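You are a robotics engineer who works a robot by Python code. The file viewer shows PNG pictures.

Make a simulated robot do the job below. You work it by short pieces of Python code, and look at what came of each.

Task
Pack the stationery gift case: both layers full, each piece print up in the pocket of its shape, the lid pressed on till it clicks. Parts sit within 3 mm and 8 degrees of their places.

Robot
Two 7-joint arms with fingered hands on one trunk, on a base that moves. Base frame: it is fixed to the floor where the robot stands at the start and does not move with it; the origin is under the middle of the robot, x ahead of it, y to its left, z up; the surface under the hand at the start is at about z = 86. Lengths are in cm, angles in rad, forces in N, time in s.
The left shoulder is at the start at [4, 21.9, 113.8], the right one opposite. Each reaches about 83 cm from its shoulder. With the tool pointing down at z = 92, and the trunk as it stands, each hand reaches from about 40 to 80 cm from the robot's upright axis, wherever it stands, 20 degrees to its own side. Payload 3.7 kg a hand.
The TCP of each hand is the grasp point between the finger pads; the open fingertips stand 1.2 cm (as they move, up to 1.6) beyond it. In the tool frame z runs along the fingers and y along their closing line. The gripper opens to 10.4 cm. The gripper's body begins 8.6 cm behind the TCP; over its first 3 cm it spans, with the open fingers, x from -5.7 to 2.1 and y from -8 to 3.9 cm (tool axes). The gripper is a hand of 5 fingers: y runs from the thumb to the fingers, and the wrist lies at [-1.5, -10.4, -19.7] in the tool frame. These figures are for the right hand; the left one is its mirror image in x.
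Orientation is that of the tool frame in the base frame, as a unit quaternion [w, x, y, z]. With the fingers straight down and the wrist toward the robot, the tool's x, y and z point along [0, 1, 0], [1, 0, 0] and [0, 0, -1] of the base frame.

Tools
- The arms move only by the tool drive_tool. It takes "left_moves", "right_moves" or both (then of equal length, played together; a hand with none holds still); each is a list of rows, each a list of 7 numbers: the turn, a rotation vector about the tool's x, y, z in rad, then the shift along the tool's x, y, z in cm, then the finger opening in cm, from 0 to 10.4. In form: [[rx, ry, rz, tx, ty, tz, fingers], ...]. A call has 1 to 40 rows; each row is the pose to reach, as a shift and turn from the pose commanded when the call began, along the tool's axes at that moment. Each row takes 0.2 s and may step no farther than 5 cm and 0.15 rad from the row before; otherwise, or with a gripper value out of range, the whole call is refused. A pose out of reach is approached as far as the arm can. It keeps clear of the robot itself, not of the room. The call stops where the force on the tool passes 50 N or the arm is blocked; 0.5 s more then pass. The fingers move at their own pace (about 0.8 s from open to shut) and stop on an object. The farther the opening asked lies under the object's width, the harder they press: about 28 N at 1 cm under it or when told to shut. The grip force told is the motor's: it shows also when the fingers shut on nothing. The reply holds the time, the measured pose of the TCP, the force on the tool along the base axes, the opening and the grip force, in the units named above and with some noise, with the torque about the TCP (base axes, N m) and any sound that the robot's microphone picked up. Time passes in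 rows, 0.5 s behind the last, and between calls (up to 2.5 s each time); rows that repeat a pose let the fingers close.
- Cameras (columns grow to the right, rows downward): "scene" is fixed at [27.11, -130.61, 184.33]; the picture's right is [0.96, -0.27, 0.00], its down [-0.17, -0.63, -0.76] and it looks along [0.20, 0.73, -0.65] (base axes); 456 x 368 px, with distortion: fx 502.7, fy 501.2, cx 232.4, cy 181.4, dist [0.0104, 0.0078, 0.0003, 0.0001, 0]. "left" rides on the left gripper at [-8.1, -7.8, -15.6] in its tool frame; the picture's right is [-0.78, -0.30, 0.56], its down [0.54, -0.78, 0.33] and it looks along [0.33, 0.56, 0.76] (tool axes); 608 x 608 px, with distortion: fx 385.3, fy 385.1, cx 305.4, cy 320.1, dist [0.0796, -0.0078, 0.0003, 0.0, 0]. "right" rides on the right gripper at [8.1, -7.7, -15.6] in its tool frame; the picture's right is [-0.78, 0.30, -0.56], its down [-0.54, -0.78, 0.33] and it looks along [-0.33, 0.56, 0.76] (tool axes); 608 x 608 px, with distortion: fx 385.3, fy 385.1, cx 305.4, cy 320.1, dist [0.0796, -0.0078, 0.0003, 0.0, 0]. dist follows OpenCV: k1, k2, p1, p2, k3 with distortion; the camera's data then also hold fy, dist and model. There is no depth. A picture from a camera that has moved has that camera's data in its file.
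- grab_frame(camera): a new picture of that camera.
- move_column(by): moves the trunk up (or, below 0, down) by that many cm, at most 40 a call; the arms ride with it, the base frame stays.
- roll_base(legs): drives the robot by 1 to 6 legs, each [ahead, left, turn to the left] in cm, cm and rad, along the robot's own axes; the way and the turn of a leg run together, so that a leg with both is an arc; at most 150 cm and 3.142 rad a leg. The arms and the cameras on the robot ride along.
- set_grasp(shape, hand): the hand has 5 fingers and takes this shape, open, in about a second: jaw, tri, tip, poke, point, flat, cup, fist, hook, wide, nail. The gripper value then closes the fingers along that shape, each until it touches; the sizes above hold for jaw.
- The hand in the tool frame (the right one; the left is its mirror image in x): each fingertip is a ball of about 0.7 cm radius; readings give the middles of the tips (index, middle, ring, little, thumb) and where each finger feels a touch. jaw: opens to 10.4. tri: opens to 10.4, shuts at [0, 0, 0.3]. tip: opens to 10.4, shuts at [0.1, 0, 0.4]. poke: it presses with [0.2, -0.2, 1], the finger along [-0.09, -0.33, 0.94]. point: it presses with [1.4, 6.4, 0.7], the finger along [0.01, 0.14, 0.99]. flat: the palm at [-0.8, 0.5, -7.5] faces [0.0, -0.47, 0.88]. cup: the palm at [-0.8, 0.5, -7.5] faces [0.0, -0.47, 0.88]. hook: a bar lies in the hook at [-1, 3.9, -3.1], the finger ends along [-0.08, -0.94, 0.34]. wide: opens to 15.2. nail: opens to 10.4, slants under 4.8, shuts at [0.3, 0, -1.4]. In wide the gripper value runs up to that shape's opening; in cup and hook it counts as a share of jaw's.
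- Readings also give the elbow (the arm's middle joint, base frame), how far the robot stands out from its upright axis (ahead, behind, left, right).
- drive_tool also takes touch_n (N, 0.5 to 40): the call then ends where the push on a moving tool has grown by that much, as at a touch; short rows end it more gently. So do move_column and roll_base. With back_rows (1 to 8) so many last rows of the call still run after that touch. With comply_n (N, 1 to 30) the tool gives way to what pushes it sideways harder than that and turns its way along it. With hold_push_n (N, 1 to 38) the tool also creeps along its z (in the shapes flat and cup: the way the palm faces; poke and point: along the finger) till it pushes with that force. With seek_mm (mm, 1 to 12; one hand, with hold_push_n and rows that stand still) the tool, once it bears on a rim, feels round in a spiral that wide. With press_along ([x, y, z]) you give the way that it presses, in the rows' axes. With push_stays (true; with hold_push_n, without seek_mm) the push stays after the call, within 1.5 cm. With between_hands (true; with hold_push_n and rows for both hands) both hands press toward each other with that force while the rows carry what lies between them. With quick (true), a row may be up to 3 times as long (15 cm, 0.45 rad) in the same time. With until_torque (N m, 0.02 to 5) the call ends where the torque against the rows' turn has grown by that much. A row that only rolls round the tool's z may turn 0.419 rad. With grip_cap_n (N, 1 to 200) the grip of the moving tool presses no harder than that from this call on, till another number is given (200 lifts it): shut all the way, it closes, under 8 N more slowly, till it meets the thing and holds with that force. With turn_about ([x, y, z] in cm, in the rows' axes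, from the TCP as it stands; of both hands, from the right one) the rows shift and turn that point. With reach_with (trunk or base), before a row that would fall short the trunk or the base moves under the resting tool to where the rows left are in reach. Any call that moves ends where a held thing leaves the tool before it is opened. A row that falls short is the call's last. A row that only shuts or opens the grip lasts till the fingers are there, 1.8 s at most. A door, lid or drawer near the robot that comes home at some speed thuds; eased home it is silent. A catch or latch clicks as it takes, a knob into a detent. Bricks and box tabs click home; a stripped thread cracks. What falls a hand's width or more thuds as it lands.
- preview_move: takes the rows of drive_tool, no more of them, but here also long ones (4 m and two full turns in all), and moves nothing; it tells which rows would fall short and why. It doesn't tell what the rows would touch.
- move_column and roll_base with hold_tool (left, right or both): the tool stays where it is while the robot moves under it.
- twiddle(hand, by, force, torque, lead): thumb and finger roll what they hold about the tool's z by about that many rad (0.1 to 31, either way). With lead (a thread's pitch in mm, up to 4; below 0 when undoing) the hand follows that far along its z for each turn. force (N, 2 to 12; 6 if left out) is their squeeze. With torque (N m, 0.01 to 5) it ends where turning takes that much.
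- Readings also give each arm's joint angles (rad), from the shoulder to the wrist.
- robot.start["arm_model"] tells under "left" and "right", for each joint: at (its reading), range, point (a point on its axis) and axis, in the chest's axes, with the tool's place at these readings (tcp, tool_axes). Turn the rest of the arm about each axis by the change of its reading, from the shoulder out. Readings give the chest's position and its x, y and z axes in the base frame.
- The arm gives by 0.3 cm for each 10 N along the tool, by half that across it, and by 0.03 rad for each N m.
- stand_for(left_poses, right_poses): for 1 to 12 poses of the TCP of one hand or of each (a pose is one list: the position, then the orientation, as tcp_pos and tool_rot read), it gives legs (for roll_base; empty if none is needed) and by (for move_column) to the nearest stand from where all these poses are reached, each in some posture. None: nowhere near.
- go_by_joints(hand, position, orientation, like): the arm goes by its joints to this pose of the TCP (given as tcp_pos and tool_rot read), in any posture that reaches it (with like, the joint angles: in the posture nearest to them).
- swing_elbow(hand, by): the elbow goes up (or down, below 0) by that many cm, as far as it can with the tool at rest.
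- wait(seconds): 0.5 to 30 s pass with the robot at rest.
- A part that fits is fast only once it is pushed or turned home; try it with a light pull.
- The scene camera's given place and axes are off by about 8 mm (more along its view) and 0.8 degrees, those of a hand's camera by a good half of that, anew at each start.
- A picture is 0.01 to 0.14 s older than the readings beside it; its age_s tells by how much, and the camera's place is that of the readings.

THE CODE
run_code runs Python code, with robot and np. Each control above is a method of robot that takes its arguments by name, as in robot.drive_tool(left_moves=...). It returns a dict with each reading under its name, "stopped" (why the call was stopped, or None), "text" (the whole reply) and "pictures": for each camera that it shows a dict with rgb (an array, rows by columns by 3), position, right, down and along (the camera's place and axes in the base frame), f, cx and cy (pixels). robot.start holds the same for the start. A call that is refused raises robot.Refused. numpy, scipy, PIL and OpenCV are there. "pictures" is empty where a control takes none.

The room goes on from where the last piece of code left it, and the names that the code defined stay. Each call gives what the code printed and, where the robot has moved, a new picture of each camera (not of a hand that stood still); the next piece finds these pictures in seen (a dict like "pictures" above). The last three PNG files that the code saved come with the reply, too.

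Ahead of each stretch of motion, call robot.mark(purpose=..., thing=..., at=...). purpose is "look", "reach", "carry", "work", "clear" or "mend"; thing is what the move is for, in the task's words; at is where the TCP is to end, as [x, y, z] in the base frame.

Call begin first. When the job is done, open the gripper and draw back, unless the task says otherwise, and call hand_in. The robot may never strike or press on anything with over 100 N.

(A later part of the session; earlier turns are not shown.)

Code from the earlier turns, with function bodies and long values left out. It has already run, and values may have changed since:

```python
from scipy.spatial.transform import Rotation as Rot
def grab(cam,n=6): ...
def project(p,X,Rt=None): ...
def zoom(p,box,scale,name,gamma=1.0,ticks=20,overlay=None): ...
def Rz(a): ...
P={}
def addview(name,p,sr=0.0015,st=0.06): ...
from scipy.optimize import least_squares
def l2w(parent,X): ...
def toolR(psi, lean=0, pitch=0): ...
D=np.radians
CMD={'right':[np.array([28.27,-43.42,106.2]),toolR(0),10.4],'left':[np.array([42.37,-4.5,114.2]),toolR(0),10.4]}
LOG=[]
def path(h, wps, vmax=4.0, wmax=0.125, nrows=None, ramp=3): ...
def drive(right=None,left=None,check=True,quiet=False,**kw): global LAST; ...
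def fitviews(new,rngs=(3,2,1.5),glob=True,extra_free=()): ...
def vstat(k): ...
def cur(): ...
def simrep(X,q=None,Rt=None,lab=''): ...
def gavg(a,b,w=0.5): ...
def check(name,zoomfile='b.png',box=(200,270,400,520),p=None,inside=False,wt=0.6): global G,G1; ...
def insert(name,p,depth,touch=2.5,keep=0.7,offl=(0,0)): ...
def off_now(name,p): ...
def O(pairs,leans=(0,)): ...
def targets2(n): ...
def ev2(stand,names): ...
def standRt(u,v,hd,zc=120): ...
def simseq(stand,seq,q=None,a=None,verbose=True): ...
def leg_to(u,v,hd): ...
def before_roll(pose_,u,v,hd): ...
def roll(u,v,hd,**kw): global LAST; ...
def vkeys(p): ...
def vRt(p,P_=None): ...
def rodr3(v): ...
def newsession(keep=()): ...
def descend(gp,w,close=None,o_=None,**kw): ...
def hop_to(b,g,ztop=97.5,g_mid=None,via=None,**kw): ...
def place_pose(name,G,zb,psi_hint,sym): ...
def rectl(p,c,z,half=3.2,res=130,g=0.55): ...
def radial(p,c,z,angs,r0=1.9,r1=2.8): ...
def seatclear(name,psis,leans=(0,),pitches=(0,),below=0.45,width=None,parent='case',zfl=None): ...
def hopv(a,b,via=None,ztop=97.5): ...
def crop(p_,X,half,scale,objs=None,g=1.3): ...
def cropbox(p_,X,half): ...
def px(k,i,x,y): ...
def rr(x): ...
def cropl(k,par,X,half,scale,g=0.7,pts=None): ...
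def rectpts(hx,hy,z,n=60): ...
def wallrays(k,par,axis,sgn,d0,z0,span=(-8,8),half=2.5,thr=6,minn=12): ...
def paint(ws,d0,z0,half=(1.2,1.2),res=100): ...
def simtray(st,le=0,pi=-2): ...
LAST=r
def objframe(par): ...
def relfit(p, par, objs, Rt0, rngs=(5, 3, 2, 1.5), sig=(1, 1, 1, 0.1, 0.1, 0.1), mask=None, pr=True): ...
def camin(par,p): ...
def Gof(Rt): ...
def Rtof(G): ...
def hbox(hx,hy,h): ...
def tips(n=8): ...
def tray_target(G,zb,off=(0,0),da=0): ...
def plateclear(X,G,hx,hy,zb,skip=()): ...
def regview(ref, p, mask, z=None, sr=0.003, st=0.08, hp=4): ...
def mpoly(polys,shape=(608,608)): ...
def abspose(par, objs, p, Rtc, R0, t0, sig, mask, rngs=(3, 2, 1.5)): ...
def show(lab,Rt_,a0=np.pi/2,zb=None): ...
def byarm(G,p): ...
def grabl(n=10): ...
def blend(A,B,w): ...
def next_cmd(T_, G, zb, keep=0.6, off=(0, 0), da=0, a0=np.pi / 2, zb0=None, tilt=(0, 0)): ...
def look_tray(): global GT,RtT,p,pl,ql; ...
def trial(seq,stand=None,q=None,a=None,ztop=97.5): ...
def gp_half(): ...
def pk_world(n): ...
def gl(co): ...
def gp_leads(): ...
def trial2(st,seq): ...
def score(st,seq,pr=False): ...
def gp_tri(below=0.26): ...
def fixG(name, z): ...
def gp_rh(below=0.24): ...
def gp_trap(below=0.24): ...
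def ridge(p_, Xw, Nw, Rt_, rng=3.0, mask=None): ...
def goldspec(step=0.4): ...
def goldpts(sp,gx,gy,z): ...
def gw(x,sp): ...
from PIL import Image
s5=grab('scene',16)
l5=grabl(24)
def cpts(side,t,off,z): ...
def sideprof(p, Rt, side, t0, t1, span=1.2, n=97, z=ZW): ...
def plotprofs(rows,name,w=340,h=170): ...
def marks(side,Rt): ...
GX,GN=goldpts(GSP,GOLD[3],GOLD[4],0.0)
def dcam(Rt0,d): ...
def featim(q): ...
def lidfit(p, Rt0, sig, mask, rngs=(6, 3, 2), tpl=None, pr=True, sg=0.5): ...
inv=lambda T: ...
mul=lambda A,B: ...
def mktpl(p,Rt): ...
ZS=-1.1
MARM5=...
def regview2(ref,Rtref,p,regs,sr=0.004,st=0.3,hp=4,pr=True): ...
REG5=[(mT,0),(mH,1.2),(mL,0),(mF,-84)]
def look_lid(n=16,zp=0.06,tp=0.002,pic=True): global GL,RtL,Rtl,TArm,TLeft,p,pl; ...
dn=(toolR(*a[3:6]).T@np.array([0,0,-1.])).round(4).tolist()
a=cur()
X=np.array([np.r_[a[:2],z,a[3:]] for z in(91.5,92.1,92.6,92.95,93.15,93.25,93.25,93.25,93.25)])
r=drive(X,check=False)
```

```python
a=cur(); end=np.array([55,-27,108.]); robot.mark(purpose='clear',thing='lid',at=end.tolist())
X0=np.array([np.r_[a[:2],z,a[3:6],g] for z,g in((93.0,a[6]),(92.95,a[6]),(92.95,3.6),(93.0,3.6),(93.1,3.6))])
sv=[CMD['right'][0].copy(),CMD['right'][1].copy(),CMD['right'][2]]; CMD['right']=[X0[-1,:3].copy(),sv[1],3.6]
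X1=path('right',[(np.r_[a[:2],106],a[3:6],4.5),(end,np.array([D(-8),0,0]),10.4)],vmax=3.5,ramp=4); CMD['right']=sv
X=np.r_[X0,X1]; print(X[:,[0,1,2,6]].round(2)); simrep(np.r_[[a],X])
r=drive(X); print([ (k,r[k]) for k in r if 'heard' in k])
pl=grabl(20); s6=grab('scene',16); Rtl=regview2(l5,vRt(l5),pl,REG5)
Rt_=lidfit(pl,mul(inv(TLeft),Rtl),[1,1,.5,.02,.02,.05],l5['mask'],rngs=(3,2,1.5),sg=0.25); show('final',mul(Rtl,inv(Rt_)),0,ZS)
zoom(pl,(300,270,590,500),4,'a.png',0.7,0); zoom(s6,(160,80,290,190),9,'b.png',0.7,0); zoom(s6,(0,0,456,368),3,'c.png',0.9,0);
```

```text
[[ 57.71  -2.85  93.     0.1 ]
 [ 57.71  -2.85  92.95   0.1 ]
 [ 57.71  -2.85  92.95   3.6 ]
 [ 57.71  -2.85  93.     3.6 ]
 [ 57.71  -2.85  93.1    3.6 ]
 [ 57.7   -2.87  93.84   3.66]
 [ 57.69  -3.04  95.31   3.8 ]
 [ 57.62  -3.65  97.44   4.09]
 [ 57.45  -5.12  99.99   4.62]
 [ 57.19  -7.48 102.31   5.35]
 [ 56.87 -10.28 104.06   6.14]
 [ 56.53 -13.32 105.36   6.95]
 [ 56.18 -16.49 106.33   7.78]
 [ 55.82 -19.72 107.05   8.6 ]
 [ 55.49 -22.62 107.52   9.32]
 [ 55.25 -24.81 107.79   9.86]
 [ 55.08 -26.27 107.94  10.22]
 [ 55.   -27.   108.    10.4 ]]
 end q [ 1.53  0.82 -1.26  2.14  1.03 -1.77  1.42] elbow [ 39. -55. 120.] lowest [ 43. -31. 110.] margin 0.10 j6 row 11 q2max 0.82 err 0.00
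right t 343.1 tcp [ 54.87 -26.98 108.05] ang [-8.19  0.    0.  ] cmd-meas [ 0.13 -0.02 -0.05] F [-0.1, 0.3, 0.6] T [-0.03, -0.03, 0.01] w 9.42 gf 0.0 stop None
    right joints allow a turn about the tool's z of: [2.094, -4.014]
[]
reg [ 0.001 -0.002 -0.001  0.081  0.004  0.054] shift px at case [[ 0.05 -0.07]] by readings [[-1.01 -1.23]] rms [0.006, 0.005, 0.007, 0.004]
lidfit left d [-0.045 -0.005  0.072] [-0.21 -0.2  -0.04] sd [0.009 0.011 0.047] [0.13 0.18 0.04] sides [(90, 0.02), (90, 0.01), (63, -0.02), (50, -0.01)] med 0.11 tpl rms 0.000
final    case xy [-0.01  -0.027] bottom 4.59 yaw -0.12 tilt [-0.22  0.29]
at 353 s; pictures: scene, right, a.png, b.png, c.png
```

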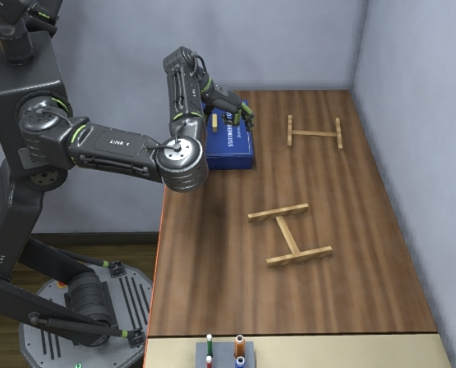

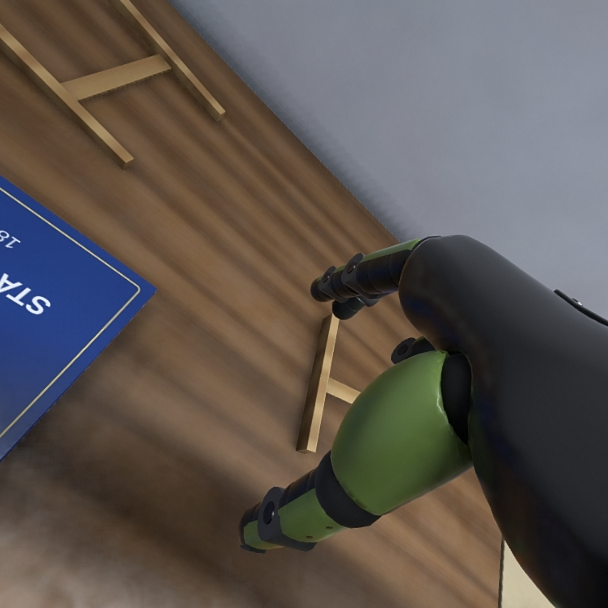

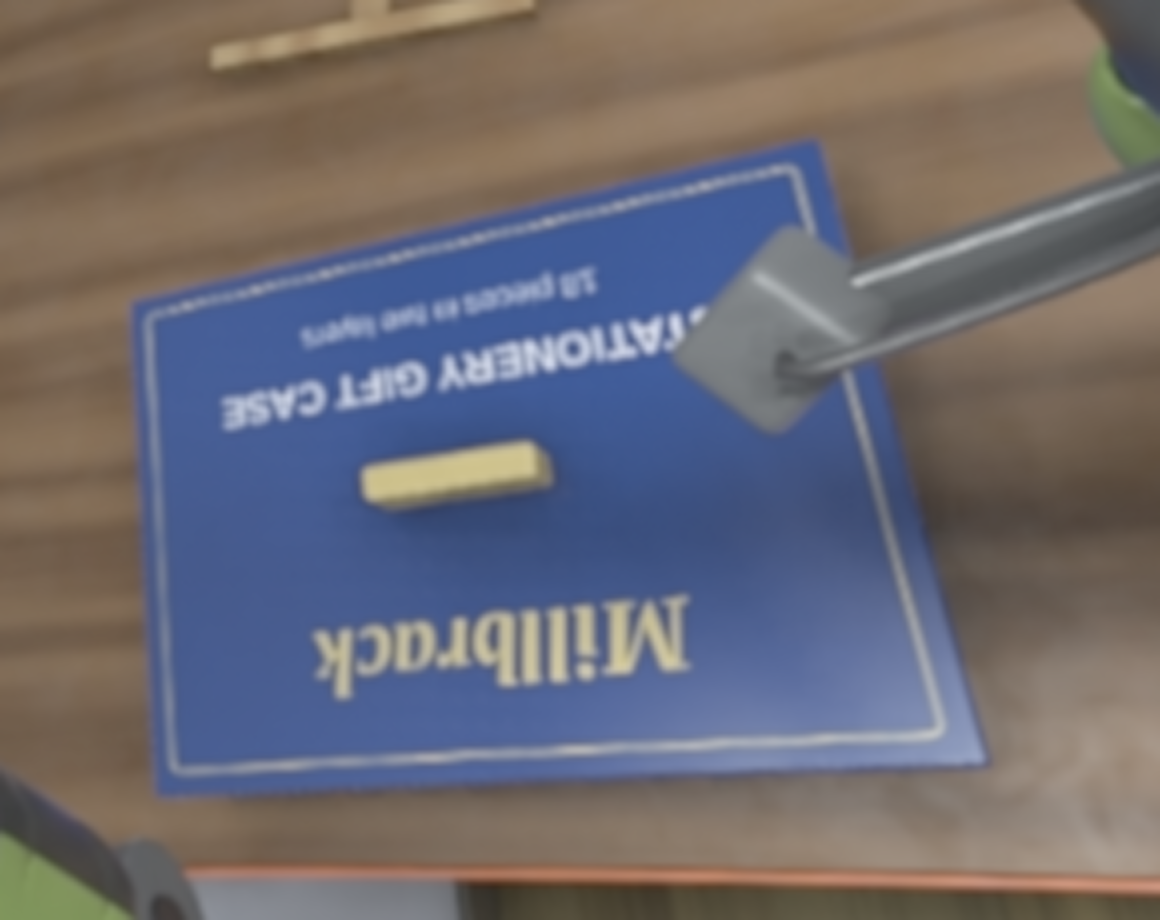

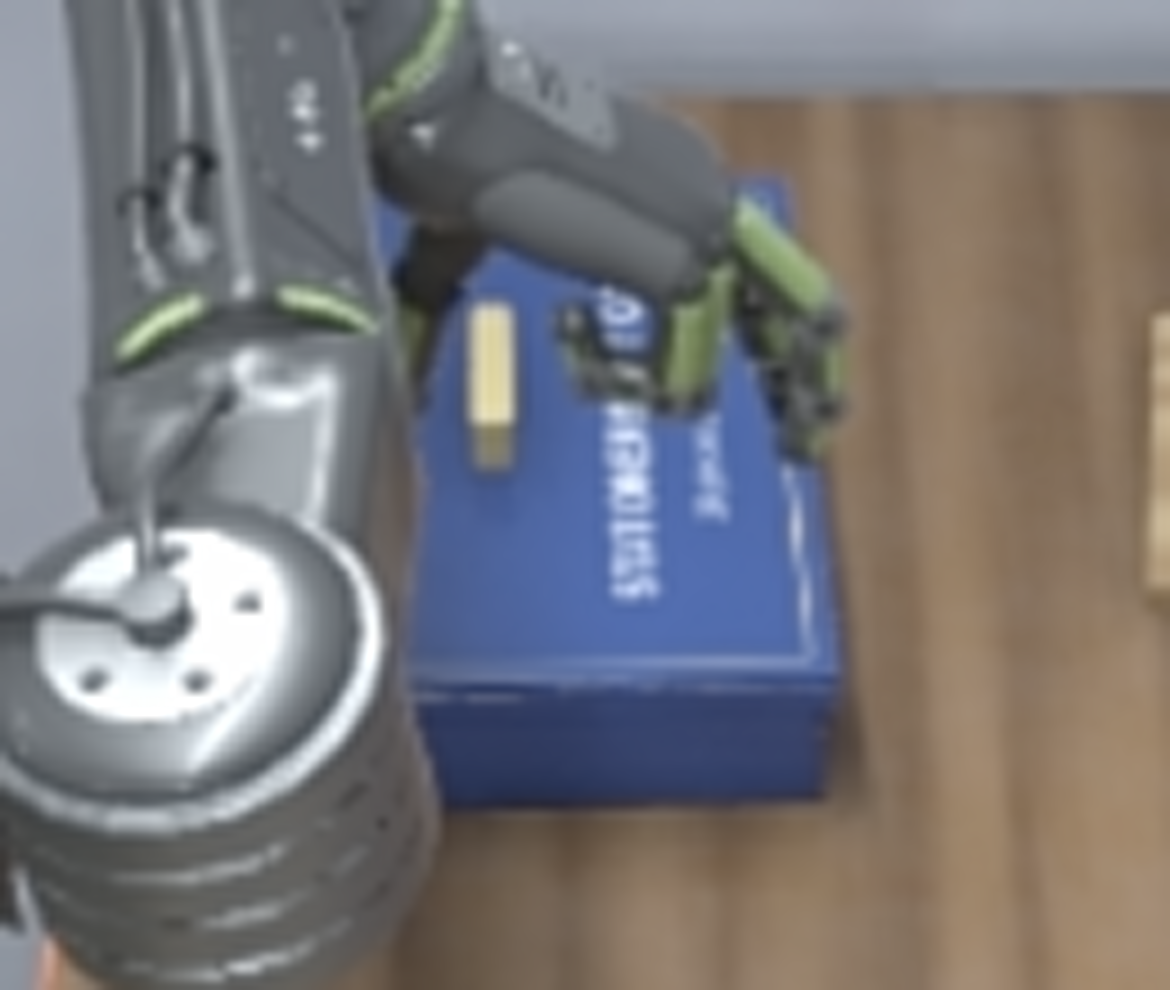

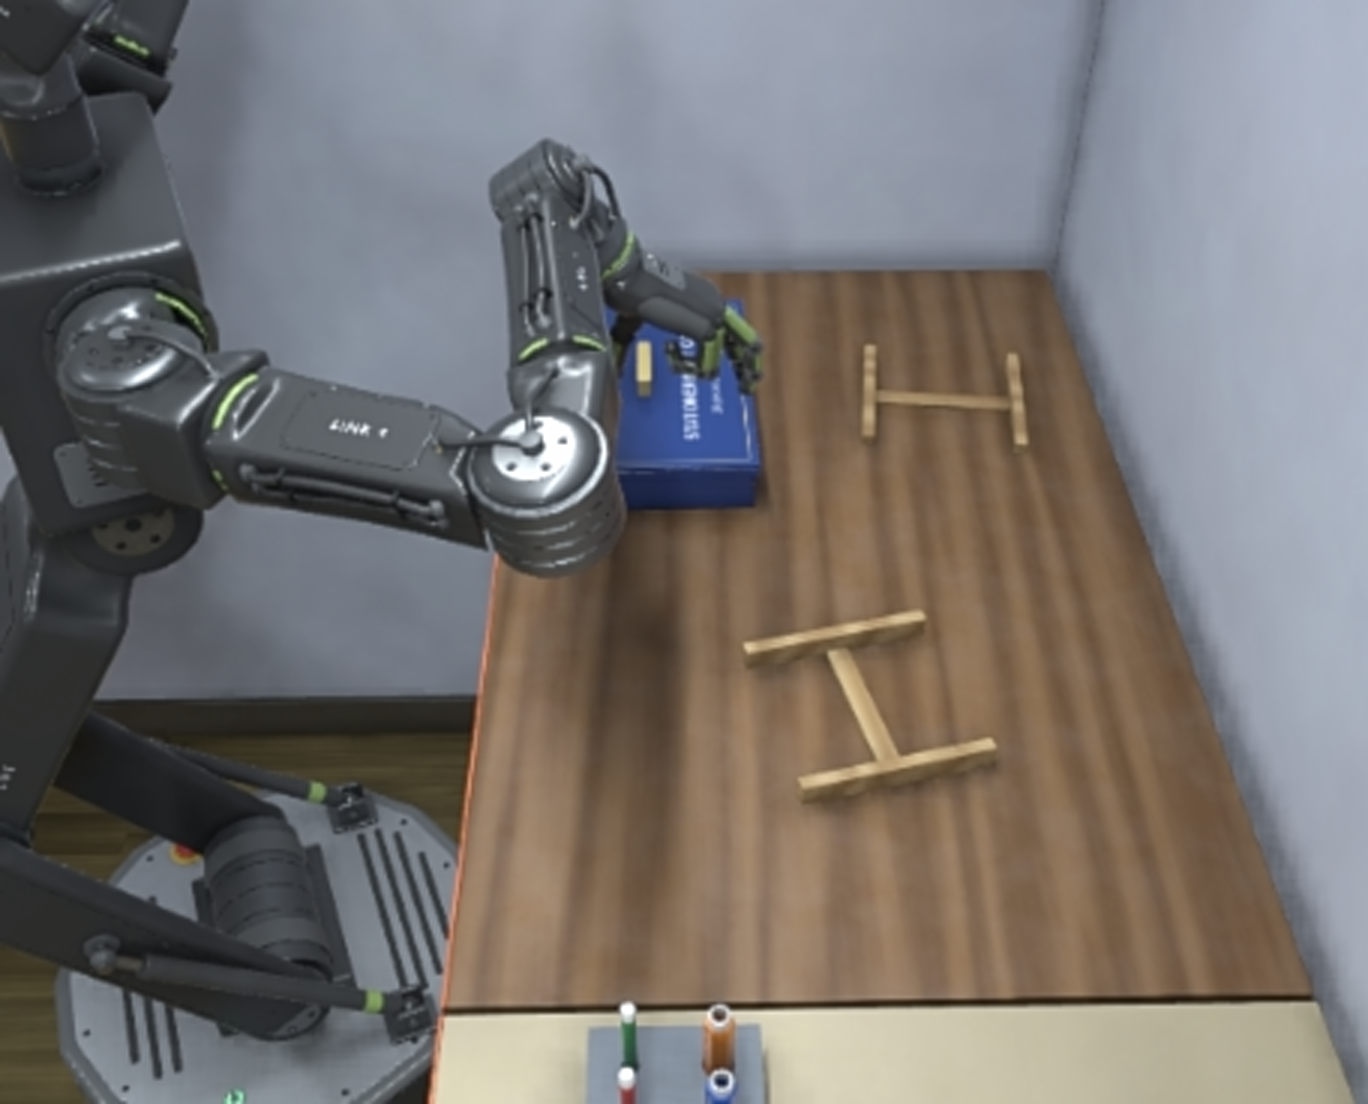

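```python
mcam=mpoly([[(465,355),(497,322),(525,335),(608,295),(608,350),(500,382)]])
for m,lab in((MARM5|mcam,'as before'),(l5['mask']|mcam,'all lines')):
    for sig in([1,1,.5,.02,.02,.05],[1,1,.5,.001,.001,.05]):
        T0=(Rz(P['case.a']),l2w('case',[0,0,5.55])); Rt_=lidfit(pl,mul(inv(T0),Rtl),sig,m,rngs=(3,2,1.5),sg=0.25,pr=False); show(lab,mul(Rtl,inv(Rt_)),0,0)
# scene camera, set on the open case's picture
addview('s5',s5,sr=0.002,st=0.3); s5['objs']=list(l5['objs']); s5['mask']=mpoly([[(232,148),(275,148),(275,210),(232,210)]],(368,456))
fitviews(['s5'],glob=False); vstat('s5'); RtS=vRt(s5)
ms=mpoly([[(150,40),(215,40),(215,85),(240,95),(256,105),(256,133),(222,128),(222,112),(208,112),(208,200),(150,200)]],(368,456))
okl,uvl,nrl=ridge(pl,GX,GN,mul(inv(T0),Rtl),2,l5['mask']|mcam)
sm=dict(s6); sm['cam']='left'; oks,uvs,nrs=ridge(sm,GX,GN,mul(inv(T0),RtS),1.5,ms)
def rs(x):
    T=(T0[0]@Rot.from_rotvec(x[3:]).as_matrix(),T0[1]+T0[0]@x[:3]); W=GX@T[0].T+T[1]
    return np.r_[((project(pl,W[okl],Rtl)-uvl[okl])*nrl[okl]).sum(1),((project(s6,W[oks],RtS)-uvs[oks])*nrs[oks]).sum(1)]
s=least_squares(rs,np.zeros(6),loss='soft_l1',f_scale=0.2); print('both cameras',okl.sum(),oks.sum(),(s.x[:3]+[0,0,5.55]).round(3),np.degrees(s.x[3:]).round(2),np.median(np.abs(s.fun[okl.sum():])).round(2))
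print([l.get('heard') for l in LOG[-7:]], LAST['text'].split('\n')[-3:])
W=l2w('case',np.array([[x,-15.27,z] for x in np.linspace(-2,11.2,30) for z in(5.55,4.45)]+[[x,-14.9,0] for x in np.linspace(-2,10.9,30)]))
A=zoom(s5,(200,140,260,176),12,None,0.6,0); B=zoom(s6,(200,140,260,176),12,None,0.6,0,[(project(s6,W,RtS),(255,0,255))]); Image.fromarray(np.c_[A.transpose(0,2,1),B.transpose(0,2,1)].transpose(0,2,1)).save('a.png')
```

```text
as before case xy [0.007 0.019] bottom 5.61 yaw -0.22 tilt [-0.44  0.41]
as before case xy [-0.014 -0.077] bottom 5.72 yaw -0.09 tilt [-0.01  0.03]
all lines case xy [-0.015 -0.025] bottom 5.69 yaw -0.13 tilt [-0.2   0.29]
all lines case xy [-0.007 -0.026] bottom 5.68 yaw -0.09 tilt [-0.04  0.07]
s5 n 57 med|r| 0.32 corr [ 0.    -0.    -0.001  0.021  0.016  0.028]
both cameras 278 69 [0.008 0.001 5.558] [ 0.05 -0.64 -0.07] 0.19
[None, None, None, None, 'snap', None, None] ['stands out: [53.9, 31.4, 35.0, 50.5]', 'chest position: [6.99, -14.72, 120.26]', 'chest axes: [[0.9943, 0.1064, -0.002], [-0.1064, 0.9943, 0.0009], [0.0021, -0.0007, 1.0]]']
at 353 s; pictures: a.png
```

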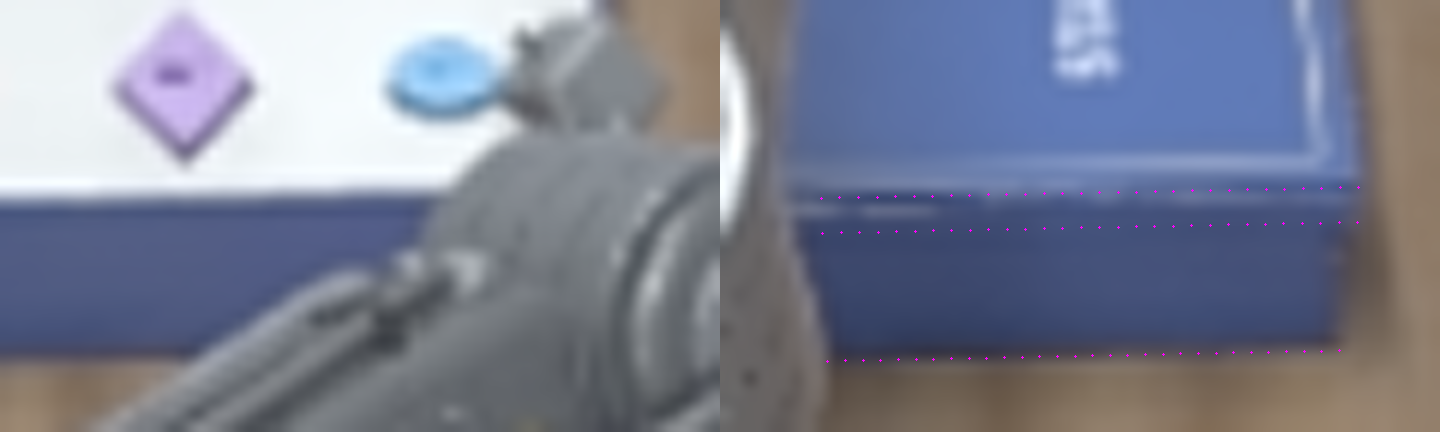

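Request:
hand_in()

```text
Handed in.
```

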